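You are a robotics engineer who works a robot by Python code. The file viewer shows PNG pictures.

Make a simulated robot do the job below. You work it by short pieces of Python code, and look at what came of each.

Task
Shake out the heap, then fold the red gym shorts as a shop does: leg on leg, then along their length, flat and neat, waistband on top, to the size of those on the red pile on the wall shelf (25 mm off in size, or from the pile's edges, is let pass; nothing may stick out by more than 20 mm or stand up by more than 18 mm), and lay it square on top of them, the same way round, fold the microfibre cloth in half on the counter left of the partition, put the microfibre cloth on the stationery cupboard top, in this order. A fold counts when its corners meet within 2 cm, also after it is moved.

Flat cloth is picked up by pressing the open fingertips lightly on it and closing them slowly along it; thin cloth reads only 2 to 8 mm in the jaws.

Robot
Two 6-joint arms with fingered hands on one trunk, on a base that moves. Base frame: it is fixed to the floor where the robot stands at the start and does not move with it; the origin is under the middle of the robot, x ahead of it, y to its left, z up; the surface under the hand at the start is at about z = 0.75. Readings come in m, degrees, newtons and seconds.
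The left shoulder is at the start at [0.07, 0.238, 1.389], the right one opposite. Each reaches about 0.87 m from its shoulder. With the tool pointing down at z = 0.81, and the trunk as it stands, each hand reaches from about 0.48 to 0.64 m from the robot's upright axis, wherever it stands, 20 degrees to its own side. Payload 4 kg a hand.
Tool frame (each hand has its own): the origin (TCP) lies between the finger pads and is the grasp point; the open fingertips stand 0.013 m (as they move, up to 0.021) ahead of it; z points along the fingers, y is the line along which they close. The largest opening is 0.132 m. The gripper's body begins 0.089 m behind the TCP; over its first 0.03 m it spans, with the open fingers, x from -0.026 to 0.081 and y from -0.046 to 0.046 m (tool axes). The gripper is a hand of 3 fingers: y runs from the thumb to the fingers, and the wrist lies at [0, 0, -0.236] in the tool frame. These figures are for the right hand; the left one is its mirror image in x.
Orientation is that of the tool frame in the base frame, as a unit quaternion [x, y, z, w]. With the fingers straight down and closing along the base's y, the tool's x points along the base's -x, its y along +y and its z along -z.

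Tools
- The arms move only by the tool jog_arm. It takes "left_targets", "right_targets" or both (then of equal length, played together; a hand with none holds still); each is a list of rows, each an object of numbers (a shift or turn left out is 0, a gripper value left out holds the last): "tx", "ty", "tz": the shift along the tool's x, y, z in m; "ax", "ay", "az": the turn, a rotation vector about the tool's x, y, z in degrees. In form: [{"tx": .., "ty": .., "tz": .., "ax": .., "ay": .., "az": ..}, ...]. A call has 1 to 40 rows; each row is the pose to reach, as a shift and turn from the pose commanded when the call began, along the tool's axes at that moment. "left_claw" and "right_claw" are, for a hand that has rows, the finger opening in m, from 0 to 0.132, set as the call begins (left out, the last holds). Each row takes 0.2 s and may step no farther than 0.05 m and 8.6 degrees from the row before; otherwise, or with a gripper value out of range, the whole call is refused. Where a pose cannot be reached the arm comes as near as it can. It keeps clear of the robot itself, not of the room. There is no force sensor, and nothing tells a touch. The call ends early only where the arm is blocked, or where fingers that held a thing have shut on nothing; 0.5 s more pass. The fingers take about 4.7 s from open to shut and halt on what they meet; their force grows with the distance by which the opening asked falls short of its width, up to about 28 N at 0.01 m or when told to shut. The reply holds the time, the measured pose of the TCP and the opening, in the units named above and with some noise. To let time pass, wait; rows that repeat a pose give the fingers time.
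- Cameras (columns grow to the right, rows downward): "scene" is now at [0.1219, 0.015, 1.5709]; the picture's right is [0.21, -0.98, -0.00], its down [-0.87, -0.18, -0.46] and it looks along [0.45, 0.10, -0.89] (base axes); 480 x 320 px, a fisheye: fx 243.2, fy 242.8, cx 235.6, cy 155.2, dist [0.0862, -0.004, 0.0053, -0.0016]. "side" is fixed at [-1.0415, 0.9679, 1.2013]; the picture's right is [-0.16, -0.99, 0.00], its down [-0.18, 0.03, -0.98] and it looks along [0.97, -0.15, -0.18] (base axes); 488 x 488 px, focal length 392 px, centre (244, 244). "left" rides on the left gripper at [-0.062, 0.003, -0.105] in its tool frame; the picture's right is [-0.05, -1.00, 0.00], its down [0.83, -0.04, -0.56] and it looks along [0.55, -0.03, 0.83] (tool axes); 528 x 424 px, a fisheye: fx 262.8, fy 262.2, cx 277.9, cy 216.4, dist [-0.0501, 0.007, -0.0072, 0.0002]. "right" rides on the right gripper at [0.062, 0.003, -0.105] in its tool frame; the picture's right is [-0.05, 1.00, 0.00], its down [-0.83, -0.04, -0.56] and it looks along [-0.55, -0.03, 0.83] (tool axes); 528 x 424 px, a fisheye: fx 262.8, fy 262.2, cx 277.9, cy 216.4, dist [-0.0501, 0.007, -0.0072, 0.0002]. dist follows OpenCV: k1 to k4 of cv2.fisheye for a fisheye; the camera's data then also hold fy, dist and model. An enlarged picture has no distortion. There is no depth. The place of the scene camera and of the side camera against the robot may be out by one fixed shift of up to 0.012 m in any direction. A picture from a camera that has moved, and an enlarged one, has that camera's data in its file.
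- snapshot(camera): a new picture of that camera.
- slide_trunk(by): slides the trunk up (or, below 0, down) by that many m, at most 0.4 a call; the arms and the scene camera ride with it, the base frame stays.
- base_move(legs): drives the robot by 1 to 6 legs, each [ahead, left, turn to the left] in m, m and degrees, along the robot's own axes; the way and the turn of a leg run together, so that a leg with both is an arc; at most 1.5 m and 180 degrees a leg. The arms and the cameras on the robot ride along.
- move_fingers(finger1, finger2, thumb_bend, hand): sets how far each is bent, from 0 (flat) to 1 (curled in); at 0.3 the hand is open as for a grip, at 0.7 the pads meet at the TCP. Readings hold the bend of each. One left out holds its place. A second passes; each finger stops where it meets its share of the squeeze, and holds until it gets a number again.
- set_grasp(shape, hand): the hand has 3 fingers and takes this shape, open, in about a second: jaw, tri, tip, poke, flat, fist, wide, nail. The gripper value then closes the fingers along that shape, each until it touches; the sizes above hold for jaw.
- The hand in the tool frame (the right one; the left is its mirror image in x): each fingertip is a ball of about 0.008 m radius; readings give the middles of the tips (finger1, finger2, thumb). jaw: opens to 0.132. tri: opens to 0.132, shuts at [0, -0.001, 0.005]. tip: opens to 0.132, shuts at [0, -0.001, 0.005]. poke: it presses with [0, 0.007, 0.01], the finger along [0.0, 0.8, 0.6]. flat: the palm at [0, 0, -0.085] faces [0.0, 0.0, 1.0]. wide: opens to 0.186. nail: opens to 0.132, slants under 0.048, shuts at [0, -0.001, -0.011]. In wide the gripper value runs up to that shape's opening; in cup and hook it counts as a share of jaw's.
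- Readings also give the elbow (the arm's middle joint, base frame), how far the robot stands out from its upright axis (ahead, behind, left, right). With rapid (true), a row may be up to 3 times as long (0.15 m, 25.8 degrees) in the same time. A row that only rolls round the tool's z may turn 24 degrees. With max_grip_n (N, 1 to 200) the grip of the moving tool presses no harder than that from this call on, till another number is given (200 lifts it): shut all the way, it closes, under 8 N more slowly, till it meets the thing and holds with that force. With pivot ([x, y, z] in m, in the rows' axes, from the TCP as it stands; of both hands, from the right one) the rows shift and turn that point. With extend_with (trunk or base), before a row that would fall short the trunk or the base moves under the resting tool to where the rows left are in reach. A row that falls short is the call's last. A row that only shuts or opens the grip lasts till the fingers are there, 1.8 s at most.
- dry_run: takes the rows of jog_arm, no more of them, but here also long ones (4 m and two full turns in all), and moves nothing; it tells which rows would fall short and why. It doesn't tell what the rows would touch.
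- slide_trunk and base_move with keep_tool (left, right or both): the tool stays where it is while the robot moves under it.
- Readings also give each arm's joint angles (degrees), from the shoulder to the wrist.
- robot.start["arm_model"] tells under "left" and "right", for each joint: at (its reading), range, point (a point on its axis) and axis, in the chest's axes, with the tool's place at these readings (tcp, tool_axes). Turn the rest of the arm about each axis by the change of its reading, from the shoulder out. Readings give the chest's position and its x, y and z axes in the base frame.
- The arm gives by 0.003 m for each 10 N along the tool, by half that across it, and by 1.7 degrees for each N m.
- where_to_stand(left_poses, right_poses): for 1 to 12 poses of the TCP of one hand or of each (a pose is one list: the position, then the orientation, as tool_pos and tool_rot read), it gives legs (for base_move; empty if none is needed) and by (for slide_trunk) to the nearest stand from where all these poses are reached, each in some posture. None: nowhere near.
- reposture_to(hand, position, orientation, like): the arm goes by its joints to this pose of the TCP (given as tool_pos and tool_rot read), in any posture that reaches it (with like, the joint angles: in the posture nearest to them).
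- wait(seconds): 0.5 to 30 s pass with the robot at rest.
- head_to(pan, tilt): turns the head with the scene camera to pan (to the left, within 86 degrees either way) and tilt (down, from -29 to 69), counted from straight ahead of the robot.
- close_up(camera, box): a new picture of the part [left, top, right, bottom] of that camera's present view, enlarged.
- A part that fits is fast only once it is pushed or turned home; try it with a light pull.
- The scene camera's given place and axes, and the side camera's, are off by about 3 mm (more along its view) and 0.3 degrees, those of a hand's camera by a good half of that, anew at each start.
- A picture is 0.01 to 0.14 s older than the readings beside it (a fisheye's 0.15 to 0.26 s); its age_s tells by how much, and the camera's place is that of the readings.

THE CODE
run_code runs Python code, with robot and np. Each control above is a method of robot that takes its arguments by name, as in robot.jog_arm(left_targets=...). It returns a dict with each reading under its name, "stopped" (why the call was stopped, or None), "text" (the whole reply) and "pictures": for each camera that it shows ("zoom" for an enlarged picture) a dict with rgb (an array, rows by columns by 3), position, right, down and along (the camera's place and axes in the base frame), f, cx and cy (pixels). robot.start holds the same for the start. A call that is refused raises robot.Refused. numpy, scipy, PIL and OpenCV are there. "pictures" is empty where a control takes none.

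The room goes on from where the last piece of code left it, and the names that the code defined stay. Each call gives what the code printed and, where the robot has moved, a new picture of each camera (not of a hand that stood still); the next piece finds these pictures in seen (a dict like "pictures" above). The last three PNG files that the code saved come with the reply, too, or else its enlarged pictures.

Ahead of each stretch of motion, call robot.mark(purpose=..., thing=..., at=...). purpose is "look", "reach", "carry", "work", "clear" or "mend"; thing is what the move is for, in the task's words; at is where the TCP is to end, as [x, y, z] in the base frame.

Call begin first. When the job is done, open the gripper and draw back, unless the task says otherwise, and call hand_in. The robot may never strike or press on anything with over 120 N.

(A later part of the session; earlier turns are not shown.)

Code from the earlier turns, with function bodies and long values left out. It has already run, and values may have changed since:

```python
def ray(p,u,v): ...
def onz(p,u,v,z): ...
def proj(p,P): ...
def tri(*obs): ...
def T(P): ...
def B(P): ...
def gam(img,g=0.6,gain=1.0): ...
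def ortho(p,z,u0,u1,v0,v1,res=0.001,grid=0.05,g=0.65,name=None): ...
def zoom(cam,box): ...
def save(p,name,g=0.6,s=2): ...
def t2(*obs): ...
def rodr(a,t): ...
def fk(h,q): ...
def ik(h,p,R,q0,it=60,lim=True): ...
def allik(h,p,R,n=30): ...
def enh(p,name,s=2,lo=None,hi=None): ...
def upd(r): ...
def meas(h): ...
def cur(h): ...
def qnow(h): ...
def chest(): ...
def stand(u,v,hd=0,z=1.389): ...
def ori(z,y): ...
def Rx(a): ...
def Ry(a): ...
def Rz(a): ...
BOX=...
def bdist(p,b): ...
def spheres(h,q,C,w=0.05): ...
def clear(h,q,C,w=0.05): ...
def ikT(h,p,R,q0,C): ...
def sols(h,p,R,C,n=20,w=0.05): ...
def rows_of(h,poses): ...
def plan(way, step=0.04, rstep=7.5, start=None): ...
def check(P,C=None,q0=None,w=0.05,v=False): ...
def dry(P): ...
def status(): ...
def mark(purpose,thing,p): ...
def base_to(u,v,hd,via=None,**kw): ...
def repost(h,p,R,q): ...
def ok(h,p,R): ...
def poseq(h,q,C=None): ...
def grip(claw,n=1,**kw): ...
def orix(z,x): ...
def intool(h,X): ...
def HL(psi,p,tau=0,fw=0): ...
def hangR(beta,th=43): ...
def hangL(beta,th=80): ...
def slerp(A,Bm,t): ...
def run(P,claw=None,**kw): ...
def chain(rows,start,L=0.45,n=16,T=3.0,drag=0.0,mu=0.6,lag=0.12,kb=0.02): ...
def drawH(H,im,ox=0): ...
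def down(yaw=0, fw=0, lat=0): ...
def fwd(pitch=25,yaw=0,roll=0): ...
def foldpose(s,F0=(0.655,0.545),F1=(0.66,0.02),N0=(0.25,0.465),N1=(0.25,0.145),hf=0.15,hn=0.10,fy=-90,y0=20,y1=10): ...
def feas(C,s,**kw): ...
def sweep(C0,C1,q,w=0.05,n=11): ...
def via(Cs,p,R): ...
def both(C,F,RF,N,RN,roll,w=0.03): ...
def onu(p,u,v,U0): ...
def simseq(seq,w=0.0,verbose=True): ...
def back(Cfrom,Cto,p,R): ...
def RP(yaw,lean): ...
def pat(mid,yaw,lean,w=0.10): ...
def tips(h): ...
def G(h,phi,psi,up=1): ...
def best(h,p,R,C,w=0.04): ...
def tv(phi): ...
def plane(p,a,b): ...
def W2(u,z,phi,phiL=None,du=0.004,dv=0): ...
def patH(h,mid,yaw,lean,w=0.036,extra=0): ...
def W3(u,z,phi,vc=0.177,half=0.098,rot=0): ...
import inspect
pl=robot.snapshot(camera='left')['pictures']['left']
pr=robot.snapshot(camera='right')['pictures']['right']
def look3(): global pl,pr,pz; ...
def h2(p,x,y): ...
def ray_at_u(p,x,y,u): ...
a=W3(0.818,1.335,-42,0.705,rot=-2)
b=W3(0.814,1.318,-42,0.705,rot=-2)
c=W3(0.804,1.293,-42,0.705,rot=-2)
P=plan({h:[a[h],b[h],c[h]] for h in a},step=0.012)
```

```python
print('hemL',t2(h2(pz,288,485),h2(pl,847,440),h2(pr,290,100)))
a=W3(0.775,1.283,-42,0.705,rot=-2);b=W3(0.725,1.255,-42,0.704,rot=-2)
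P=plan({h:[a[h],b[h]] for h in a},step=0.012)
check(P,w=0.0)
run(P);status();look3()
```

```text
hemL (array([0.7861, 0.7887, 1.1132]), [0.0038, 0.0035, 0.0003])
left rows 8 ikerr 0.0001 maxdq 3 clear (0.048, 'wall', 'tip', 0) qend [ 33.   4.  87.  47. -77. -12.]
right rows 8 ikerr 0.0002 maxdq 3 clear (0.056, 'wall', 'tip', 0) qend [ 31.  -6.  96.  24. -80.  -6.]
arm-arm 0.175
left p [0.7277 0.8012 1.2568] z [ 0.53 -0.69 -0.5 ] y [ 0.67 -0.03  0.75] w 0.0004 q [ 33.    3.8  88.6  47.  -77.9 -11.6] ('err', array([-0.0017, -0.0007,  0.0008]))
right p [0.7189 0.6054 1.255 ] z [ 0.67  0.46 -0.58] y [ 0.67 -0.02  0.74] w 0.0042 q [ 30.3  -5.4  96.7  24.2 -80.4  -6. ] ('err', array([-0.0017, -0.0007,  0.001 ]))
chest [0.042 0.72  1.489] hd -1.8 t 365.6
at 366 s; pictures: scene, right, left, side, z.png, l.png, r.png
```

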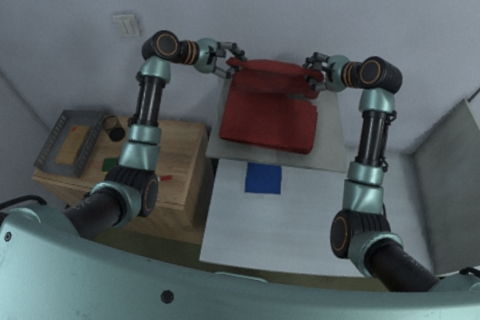

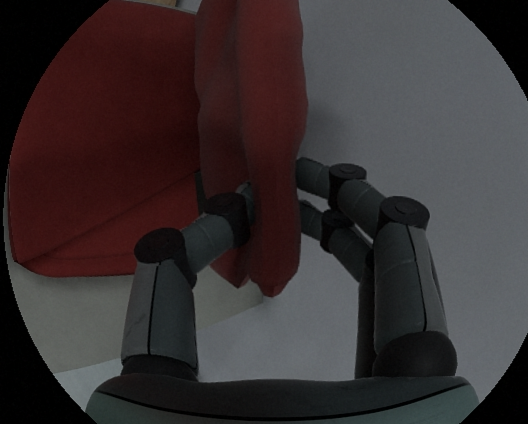

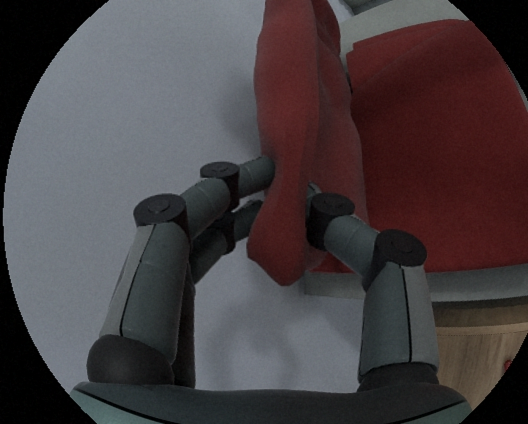

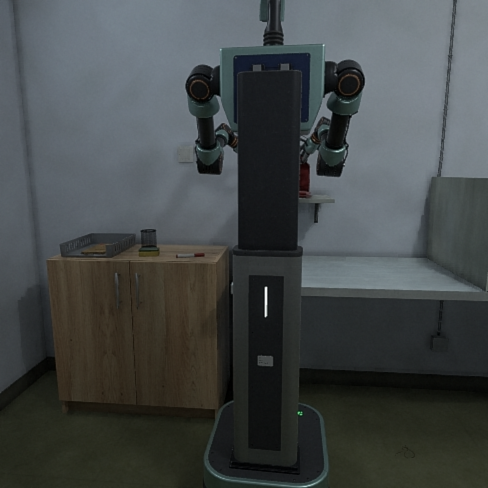

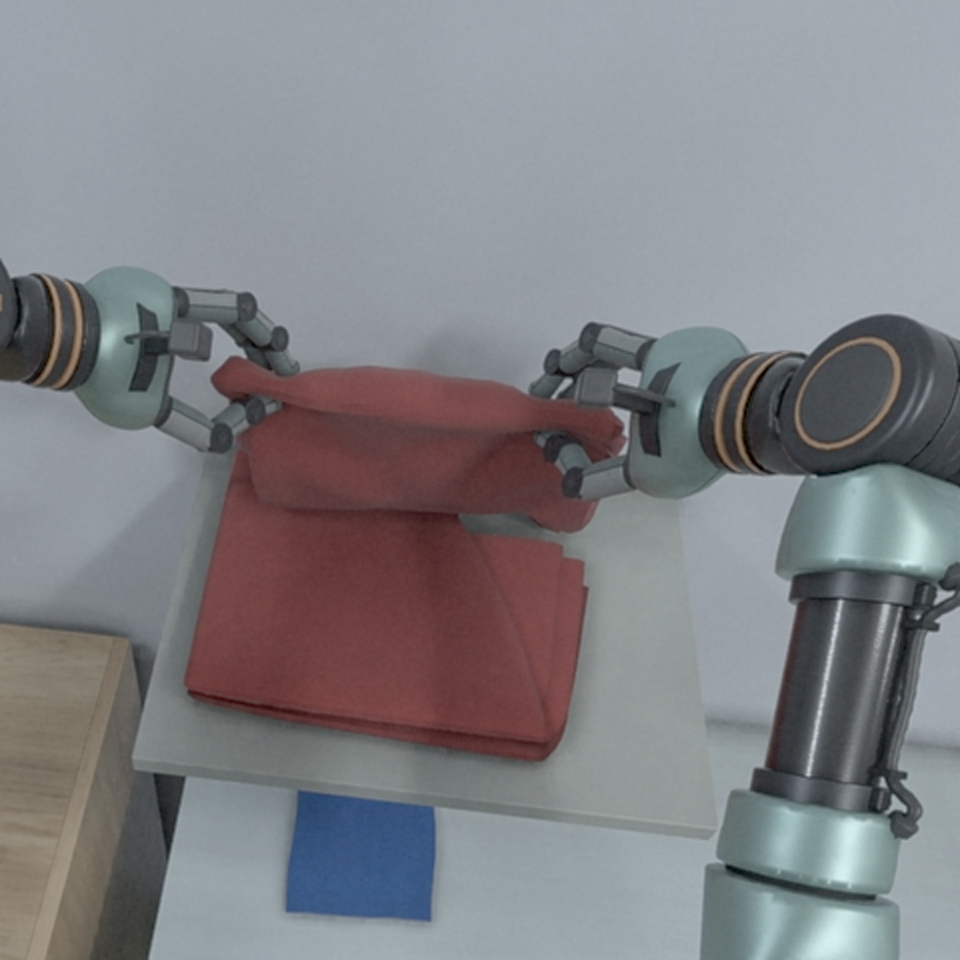

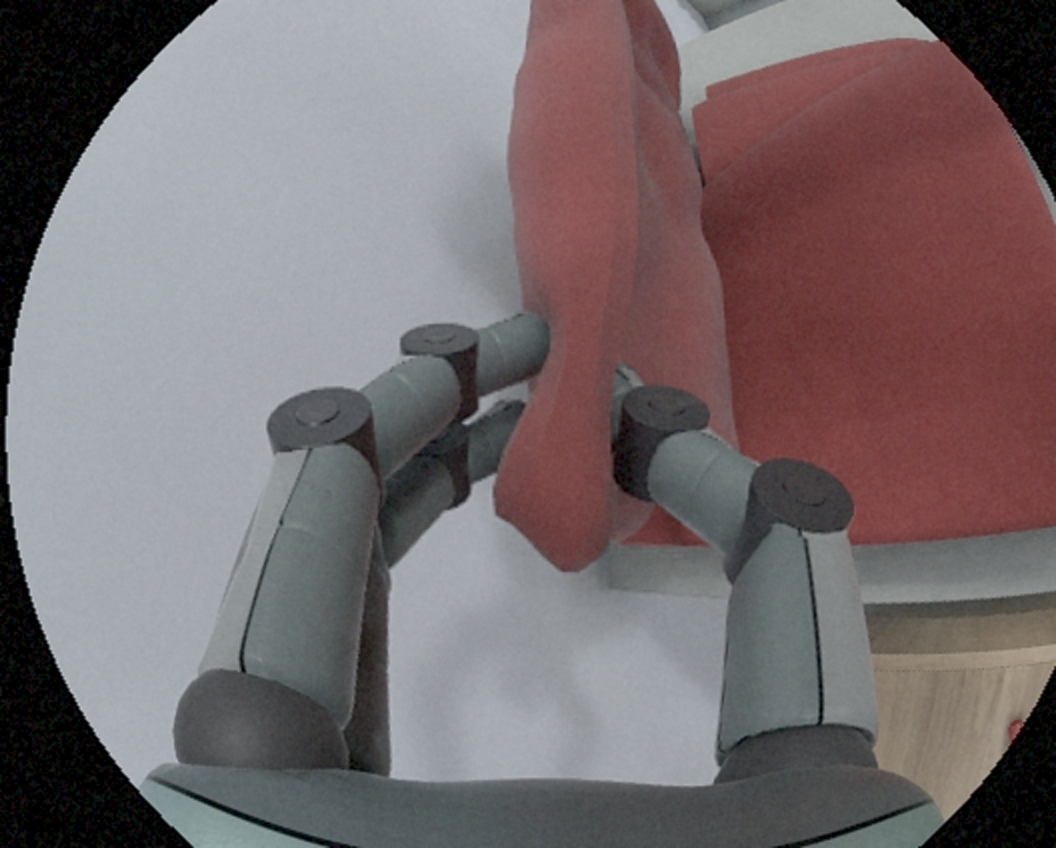

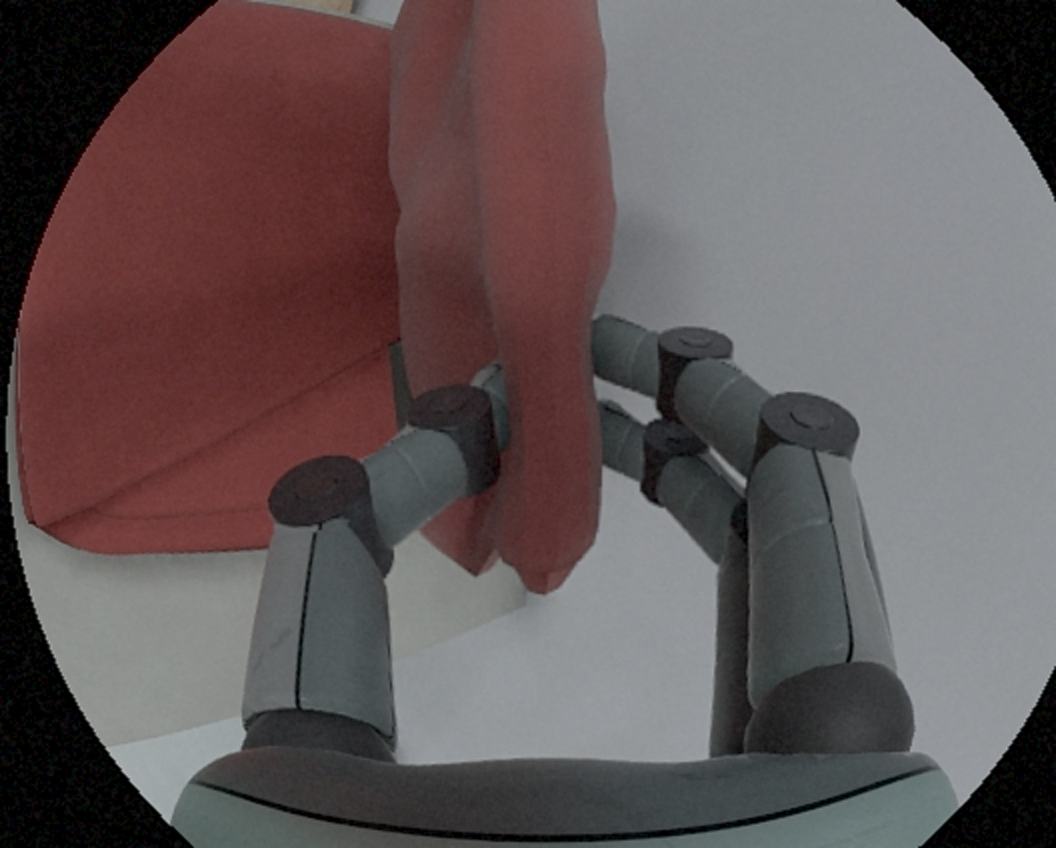

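```python
a=W3(0.665,1.21,-42,0.703,rot=-2);b=W3(0.615,1.162,-37,0.702,rot=-2)
P=plan({h:[a[h],b[h]] for h in a},step=0.014)
check(P,w=0.0);dry(P)
```

```text
left rows 11 ikerr 0.0001 maxdq 3 clear (0.056, 'shelf', 'finger', 10) qend [  7.   4. 106.  50. -67. -21.]
right rows 11 ikerr 0.0001 maxdq 3 clear (0.057, 'shelf', 'finger', 10) qend [  3.  -7. 114.  26. -68. -16.]
arm-arm 0.175
every row is in reach
left fingertips at the last pose, as now bent (base frame): [[0.797, 0.606, 1.172], [0.814, 0.62, 1.164], [0.792, 0.618, 1.151]]
right fingertips at the last pose, as now bent (base frame): [[0.752, 0.443, 1.173], [0.753, 0.42, 1.164], [0.738, 0.435, 1.149]]
at 366 s; pictures: scene, side
```

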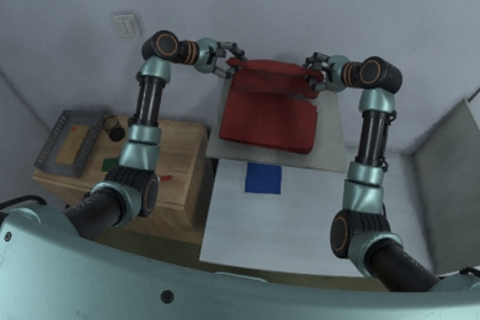

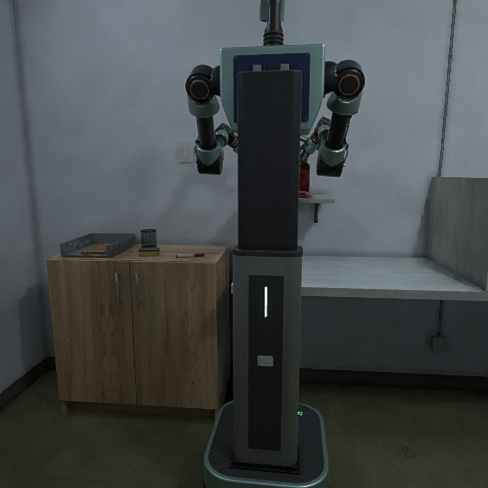

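```python
run(P);status()
def look3(box=[200,50,350,200]):
    global pz,pl,pr
    pz=zoom('scene',box);save(pz,'z.png',s=2)
    pl=robot.snapshot(camera='left')['pictures']['left'];pr=robot.snapshot(camera='right')['pictures']['right']
    save(pl,'l.png');save(pr,'r.png')
look3()
```

```text
left p [0.6181 0.7987 1.1637] z [ 0.57 -0.69 -0.45] y [ 0.6  -0.02  0.8 ] w 0.0004 q [  6.1   3.8 107.1  49.4 -67.4 -20.4] ('err', array([-0.0013, -0.0012,  0.0007]))
right p [0.6092 0.603  1.1617] z [ 0.72  0.46 -0.52] y [ 0.6  -0.02  0.8 ] w 0.0042 q [  2.2  -6.5 114.6  26.7 -68.2 -16. ] ('err', array([-0.0014, -0.0011,  0.0007]))
chest [0.04  0.72  1.489] hd -1.8 t 368.5
at 369 s; pictures: scene, right, left, side, z.png, l.png, r.png
```

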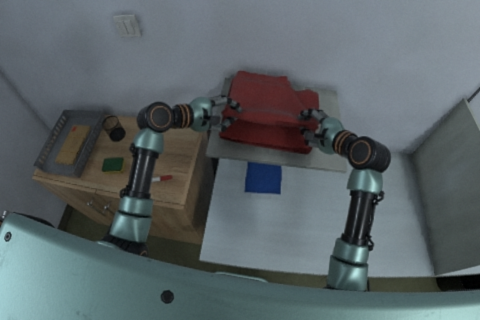

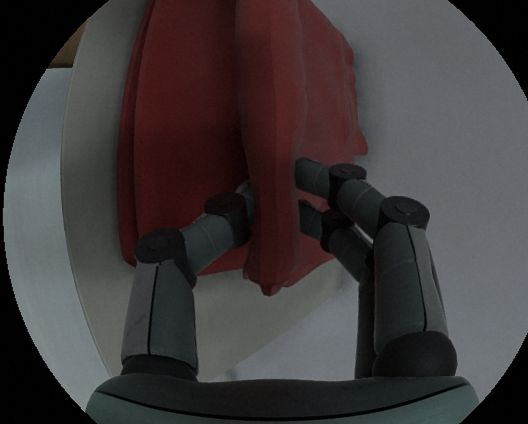

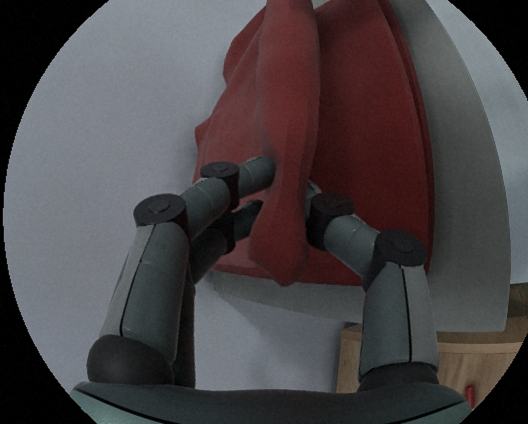

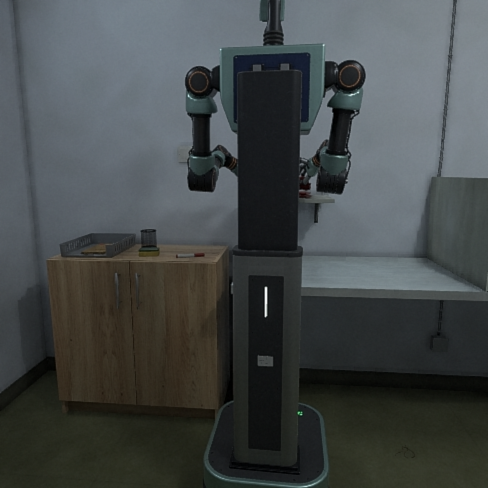

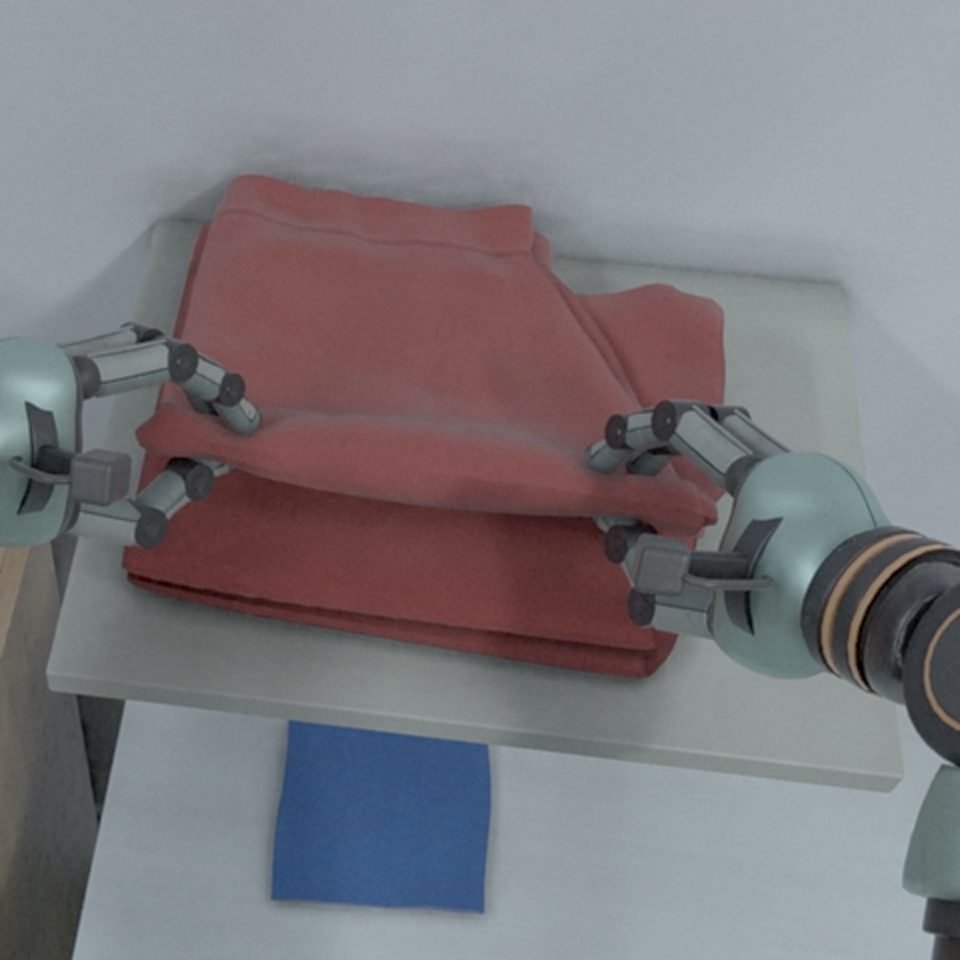

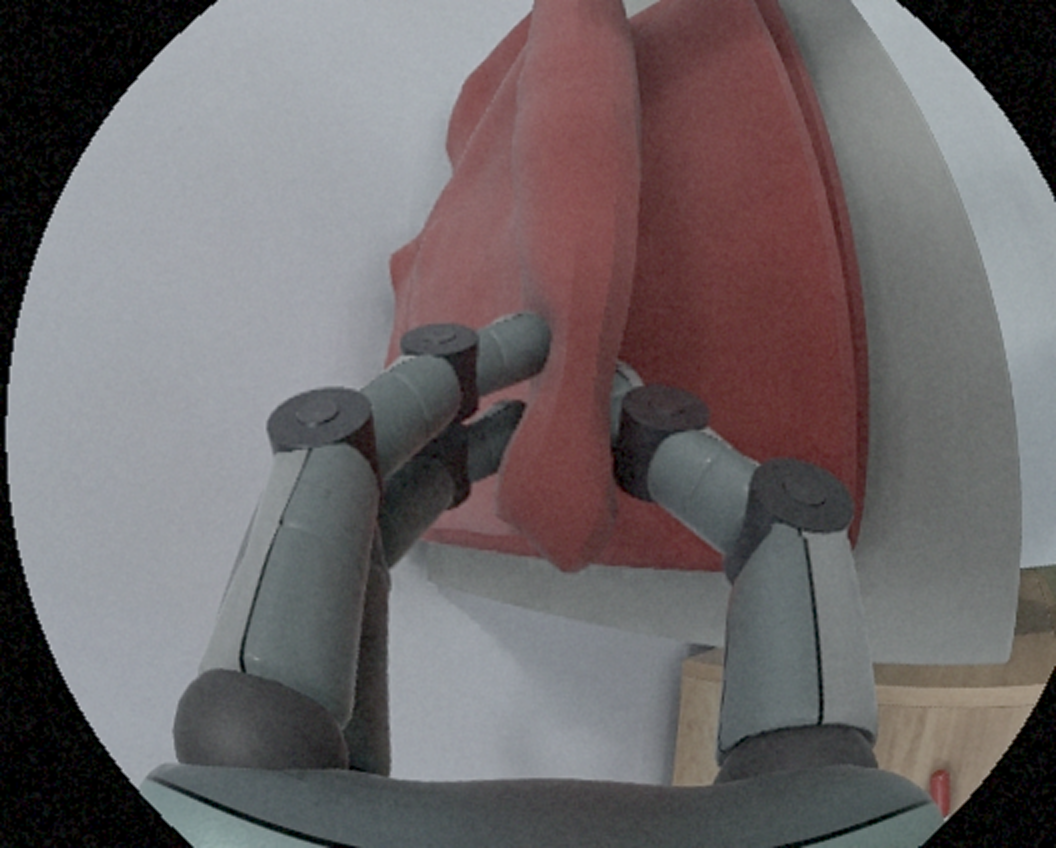

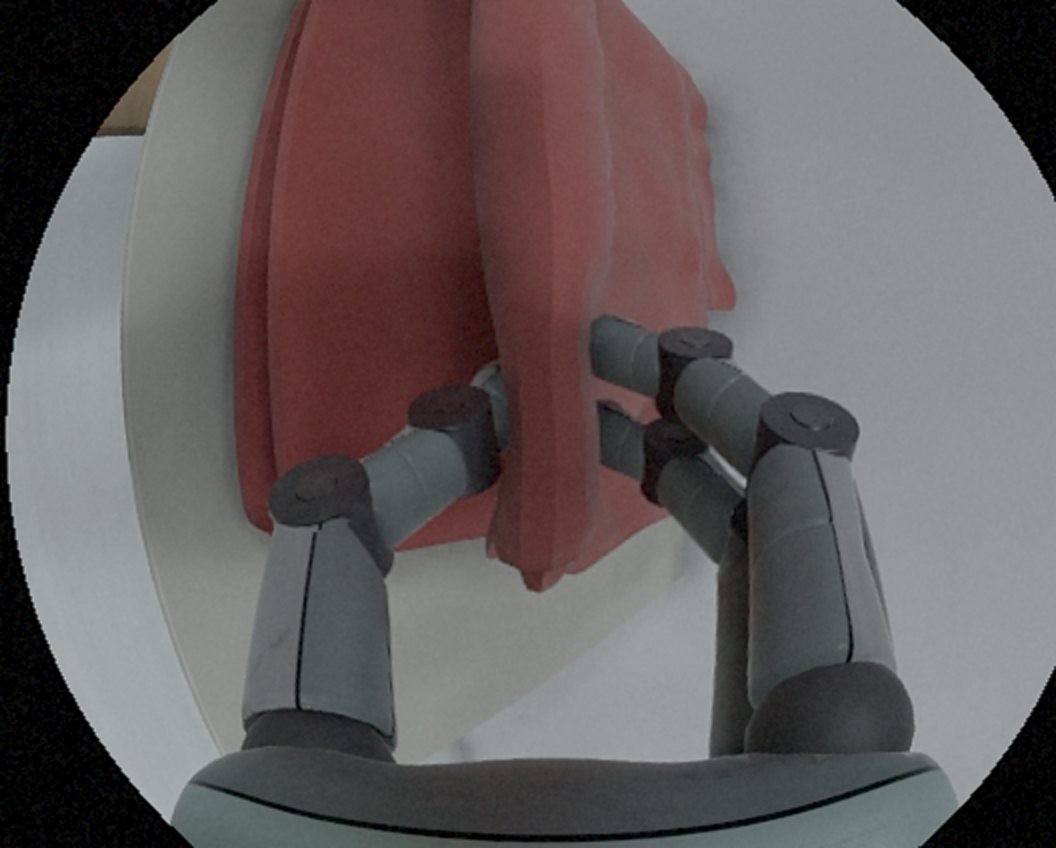

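```python
print('waistR',t2(h2(pz,531,207),h2(pl,391,257),h2(pr,735,306)))
for n,(x,y) in dict(wl=(236,178),wl2=(218,215),wr=(531,207),wr_low=(548,243),hem=(722,305),hem2=(662,285),side=(724,400),apexL=(137,435),apexR=(716,517),pileL=(206,228),pfl=(123,566),pfr=(652,648)).items():
    print(n,[np.round(T(onz(pz,x/2,y/2,z)),3) for z in ((1.11,1.125,1.14) if n[0]!='a' else (1.165,1.175))])
```

```text
waistR (array([0.8433, 0.6475, 1.132 ]), [0.0031, 0.0025, 0.0021])
wl [array([0.871, 0.819, 1.11 ]), array([0.852, 0.816, 1.125]), array([0.833, 0.814, 1.14 ])]
wl2 [array([0.836, 0.825, 1.11 ]), array([0.818, 0.822, 1.125]), array([0.801, 0.82 , 1.14 ])]
wr [array([0.87 , 0.641, 1.11 ]), array([0.851, 0.643, 1.125]), array([0.832, 0.646, 1.14 ])]
wr_low [array([0.839, 0.63 , 1.11 ]), array([0.822, 0.633, 1.125]), array([0.804, 0.636, 1.14 ])]
hem [array([0.802, 0.532, 1.11 ]), array([0.785, 0.537, 1.125]), array([0.768, 0.542, 1.14 ])]
hem2 [array([0.813, 0.565, 1.11 ]), array([0.796, 0.57 , 1.125]), array([0.779, 0.574, 1.14 ])]
side [array([0.729, 0.534, 1.11 ]), array([0.714, 0.539, 1.125]), array([0.699, 0.545, 1.14 ])]
apexL [array([0.611, 0.832, 1.165]), array([0.603, 0.83 , 1.175])]
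apexR [array([0.6  , 0.56 , 1.165]), array([0.591, 0.563, 1.175])]
pileL [array([0.824, 0.83 , 1.11 ]), array([0.807, 0.828, 1.125]), array([0.789, 0.825, 1.14 ])]
pfl [array([0.574, 0.835, 1.11 ]), array([0.563, 0.832, 1.125]), array([0.552, 0.83 , 1.14 ])]
pfr [array([0.561, 0.576, 1.11 ]), array([0.551, 0.58 , 1.125]), array([0.54 , 0.584, 1.14 ])]
at 369 s; pictures: none, as the robot has not moved
```

```python
a=W3(0.598,1.149,-34,0.706,rot=-2);b=W3(0.588,1.140,-31,0.707,rot=-2)
P=plan({h:[a[h],b[h]] for h in a},step=0.008)
r=check(P,w=0.0)
for h in r:
    X,rr,nm=spheres(h,r[h],chest(),0.0)
    d=bdist(X,BOX['pile'])-rr
    print(h,[(nm[i],np.round(X[i],3),round(d[i],3)) for i in np.argsort(d)[:3]])
```

```text
left rows 5 ikerr 0.0002 maxdq 3 clear (0.029, 'shelf', 'finger', 4) qend [ -1.   5. 108.  55. -59. -30.]
right rows 5 ikerr 0.0002 maxdq 3 clear (0.03, 'shelf', 'finger', 4) qend [ -6.  -8. 116.  30. -58. -25.]
arm-arm 0.175
left [('finger', array([0.55 , 0.833, 1.126]), np.float64(0.012)), ('tip', array([0.591, 0.802, 1.133]), np.float64(0.013)), ('tip', array([0.599, 0.802, 1.146]), np.float64(0.026))]
right [('tip', array([0.583, 0.611, 1.13 ]), np.float64(0.01)), ('tip', array([0.591, 0.611, 1.144]), np.float64(0.024)), ('finger', array([0.535, 0.591, 1.127]), np.float64(0.025))]
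at 369 s; pictures: none, as the robot has not moved
```

```python
run(P);status();look3()
```

```text
left p [0.5909 0.8038 1.1416] z [ 0.62 -0.69 -0.38] y [ 0.52 -0.02  0.86] w 0.0004 q [ -2.1   5.  109.4  54.4 -59.  -29.7] ('err', array([-0.0015, -0.0011,  0.0006]))
right p [0.5826 0.6081 1.1394] z [ 0.77  0.46 -0.45] y [ 0.51 -0.01  0.86] w 0.0042 q [ -6.9  -8.1 116.5  30.3 -57.9 -25.5] ('err', array([-0.001 , -0.001 ,  0.0004]))
chest [0.04  0.72  1.489] hd -1.8 t 370.1
at 370 s; pictures: scene, right, left, side, z.png, l.png, r.png
```

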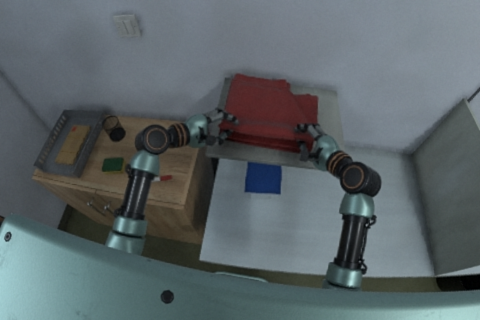

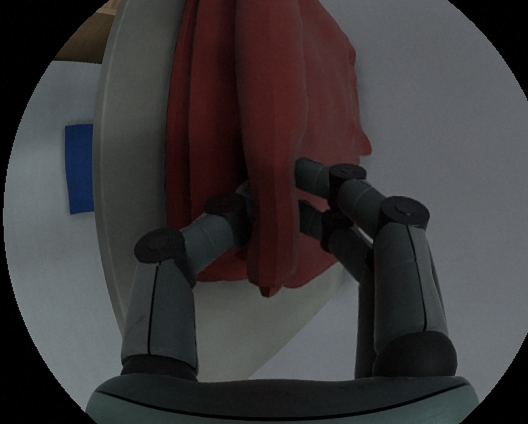

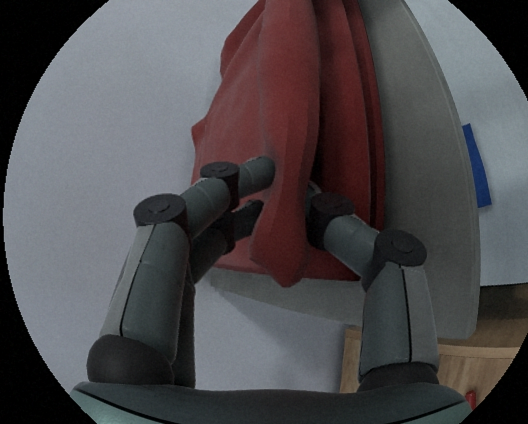

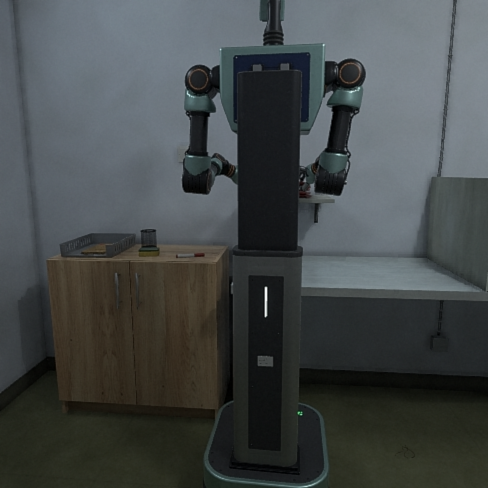

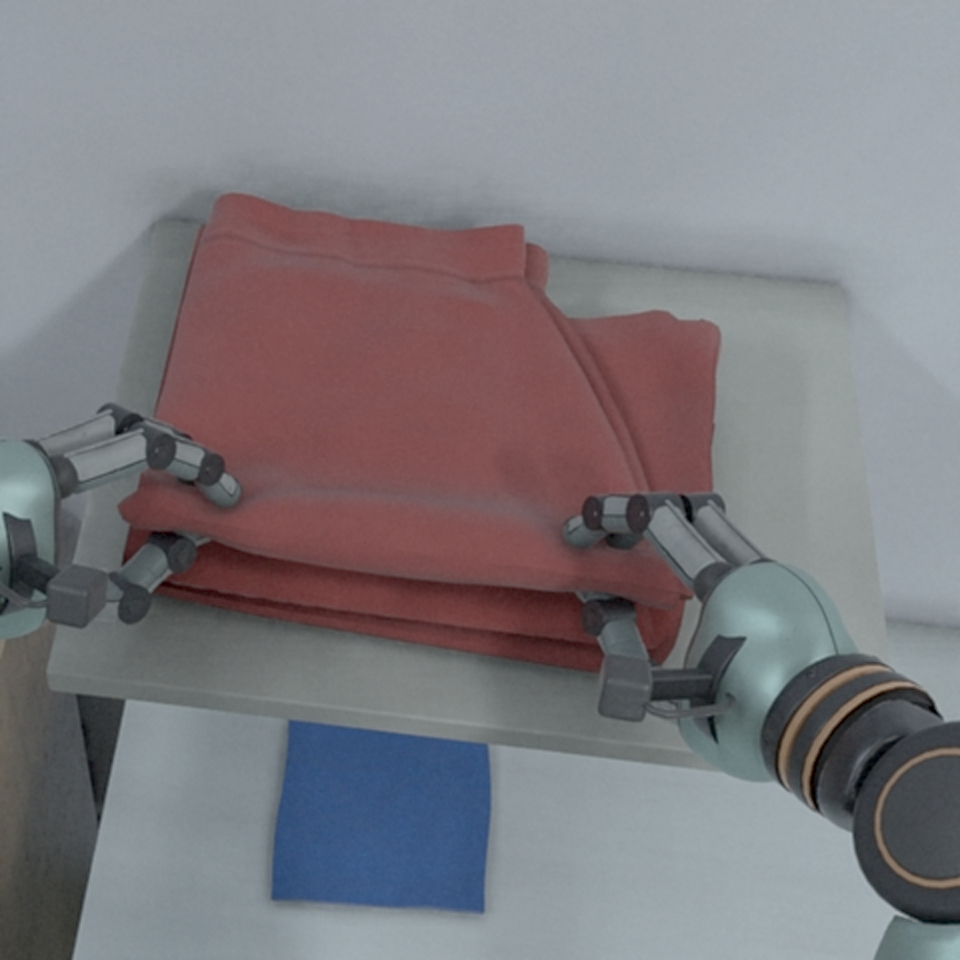

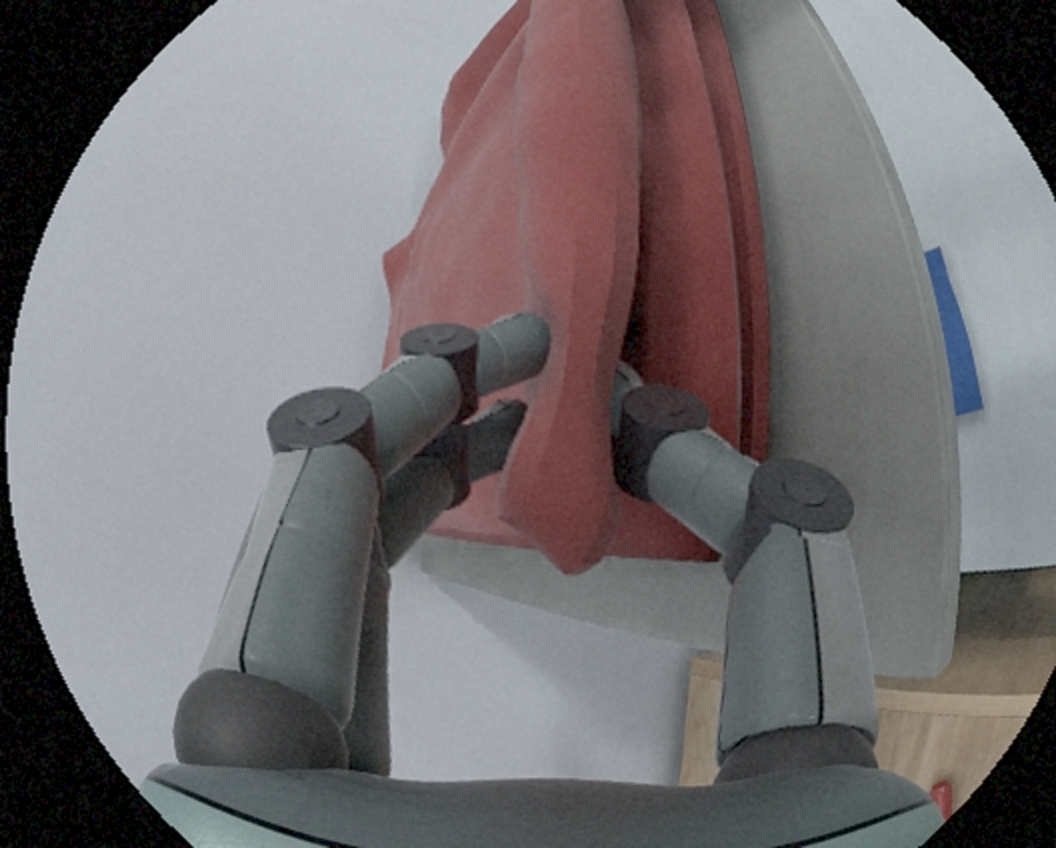

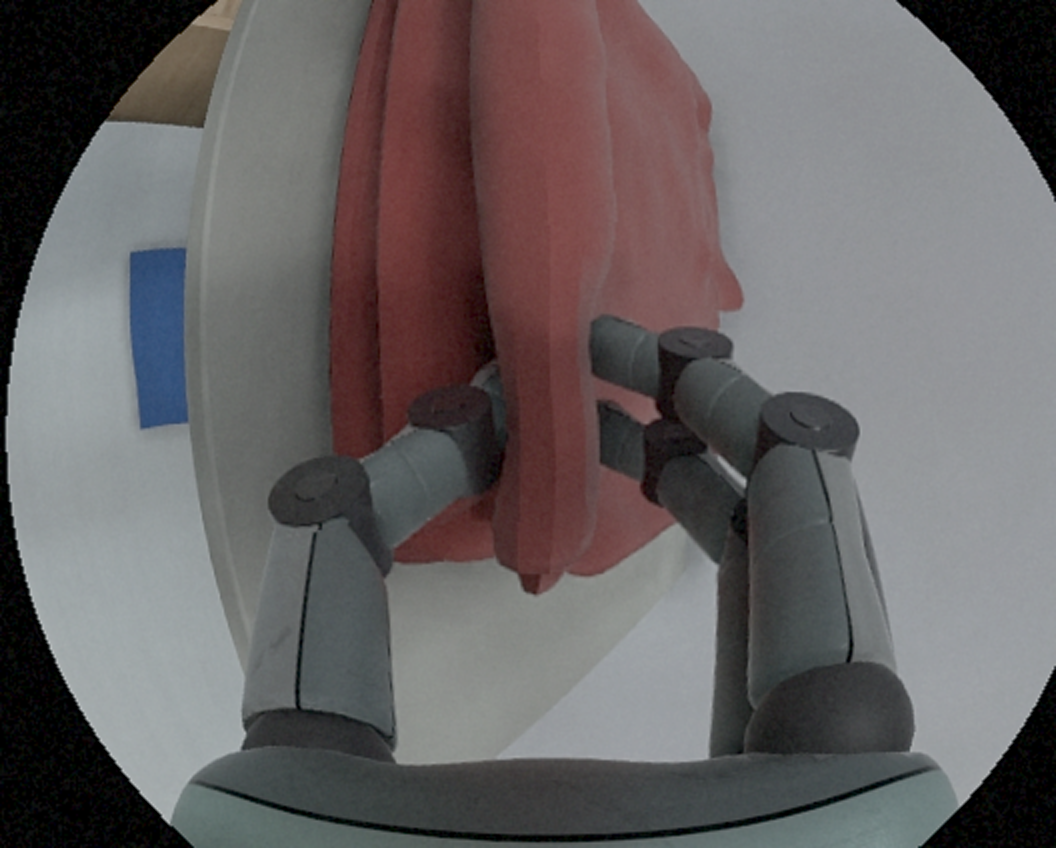

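```python
print('waistR',t2(h2(pz,523,226),h2(pl,384,256),h2(pr,742,306)))
print('apexL',t2(h2(pz,119,509),h2(pl,572,575)))
print('apexR',t2(h2(pz,692,598),h2(pr,537,595)))
for n,(x,y) in dict(wl=(222,196),wl2=(206,235),wr=(523,226),wr_low=(547,250),hem=(719,326),hem2=(662,311),side=(713,420)).items():
    print(n,[np.round(T(onz(pz,x/2,y/2,z)),3) for z in ((1.11,1.125,1.14) if n[0]!='a' else (1.165,1.175))])
ps=zoom('side',[280,165,340,225]);save(ps,'s.png',s=2)
```

```text
waistR (array([0.8179, 0.6526, 1.1394]), [0.0033, 0.0026, 0.0018])
apexL (array([0.5866, 0.8404, 1.1388]), [0.0025, 0.0025])
apexR (array([0.5716, 0.5642, 1.1387]), [0.0002, 0.0002])
wl [array([0.853, 0.825, 1.11 ]), array([0.835, 0.822, 1.125]), array([0.817, 0.82 , 1.14 ])]
wl2 [array([0.818, 0.83 , 1.11 ]), array([0.801, 0.827, 1.125]), array([0.783, 0.824, 1.14 ])]
wr [array([0.852, 0.645, 1.11 ]), array([0.834, 0.647, 1.125]), array([0.816, 0.65 , 1.14 ])]
wr_low [array([0.833, 0.631, 1.11 ]), array([0.816, 0.633, 1.125]), array([0.798, 0.636, 1.14 ])]
hem [array([0.785, 0.534, 1.11 ]), array([0.768, 0.539, 1.125]), array([0.752, 0.545, 1.14 ])]
hem2 [array([0.792, 0.566, 1.11 ]), array([0.775, 0.57 , 1.125]), array([0.759, 0.574, 1.14 ])]
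side [array([0.713, 0.541, 1.11 ]), array([0.698, 0.546, 1.125]), array([0.684, 0.551, 1.14 ])]
at 370 s; pictures: s.png
```

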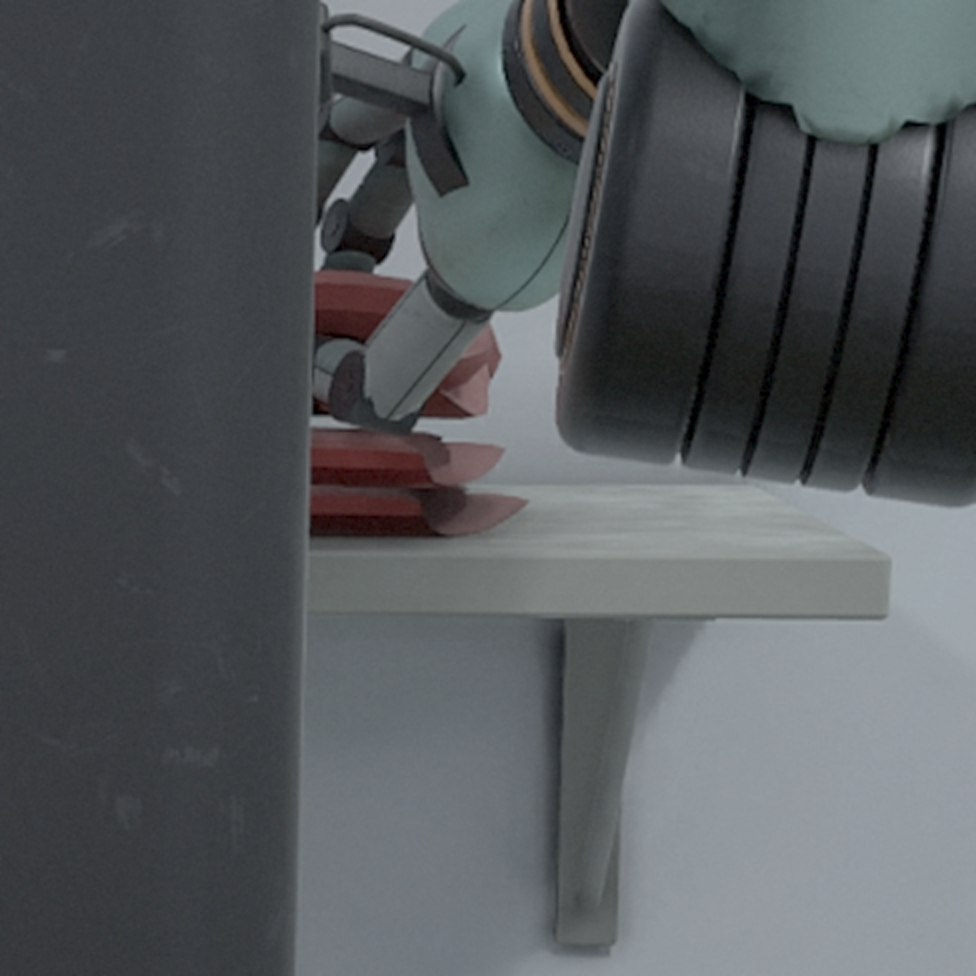

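```python
way={}
for h in ('left','right'):
    p,R=cur(h);s=1 if h=='left' else -1
    p1=p+R@[0,0.013,0]
    way[h]=[(p+R@[0,0.004,0],R),(p+R@[0,0.007,0],R),(p+R@[0,0.010,0],R),(p1,R),(p1,R),(p1,R)]
P1=plan(way,step=0.05)
way2={h:[(way[h][-1][0]+np.array([-0.045,0.012*(1 if h=='left' else -1),-0.003]),way[h][-1][1]),(way[h][-1][0]+np.array([-0.065,0.018*(1 if h=='left' else -1),0.012]),way[h][-1][1])] for h in way}
P2=plan(way2,step=0.010,start={h:way[h][-1] for h in way})
P={h:P1[h]+P2[h] for h in way}
check(P,w=0.04);dry(P)
```

```text
left rows 14 ikerr 0.0001 maxdq 2 clear (0.024, 'shelf', 'finger', 0) qend [-11.  13. 121.  58. -57. -24.]
right rows 14 ikerr 0.0002 maxdq 2 clear (0.025, 'shelf', 'tip', 0) qend [-16.  -4. 129.  32. -60. -22.]
arm-arm 0.175
every row is in reach
left fingertips at the last pose, as now bent (base frame): [[0.719, 0.649, 1.173], [0.738, 0.663, 1.167], [0.717, 0.66, 1.151]]
right fingertips at the last pose, as now bent (base frame): [[0.665, 0.451, 1.175], [0.666, 0.429, 1.167], [0.653, 0.443, 1.15]]
at 370 s; pictures: scene, side
```

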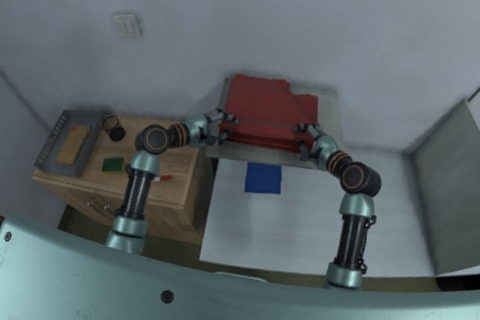

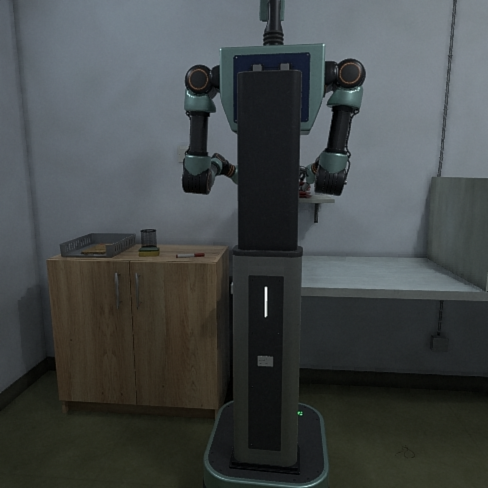

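```python
mark('clear','red gym shorts',P2['left'][-1][0])
run(P1,claw={'left':0.04,'right':0.04});status()
run(P2);status();look3()
```

```text
left p [0.5975 0.8037 1.1522] z [ 0.62 -0.69 -0.38] y [ 0.52 -0.02  0.86] w 0.041 q [ -0.4   5.1 109.5  53.7 -60.2 -28.1] ('err', array([-0.0016, -0.0009,  0.0001]))
right p [0.5886 0.6082 1.1506] z [ 0.77  0.46 -0.45] y [ 0.51 -0.01  0.86] w 0.0407 q [ -5.2  -8.2 116.8  29.3 -59.7 -24.1] ('err', array([-0.0017, -0.0007,  0.0005]))
chest [0.039 0.72  1.489] hd -1.8 t 372.4
left p [0.5326 0.8216 1.164 ] z [ 0.61 -0.69 -0.39] y [ 0.52 -0.02  0.86] w 0.0407 q [-11.7  12.2 122.3  56.9 -57.3 -23.5] ('err', array([-0.0015, -0.0011, -0.0001]))
right p [0.5242 0.5899 1.1627] z [ 0.77  0.46 -0.45] y [ 0.51 -0.01  0.86] w 0.0407 q [-16.   -3.7 129.2  32.5 -60.2 -21.6] ('err', array([-0.0011, -0.001 ,  0.0006]))
chest [0.038 0.72  1.489] hd -1.8 t 374.6
at 375 s; pictures: scene, right, left, side, z.png, l.png, r.png
```

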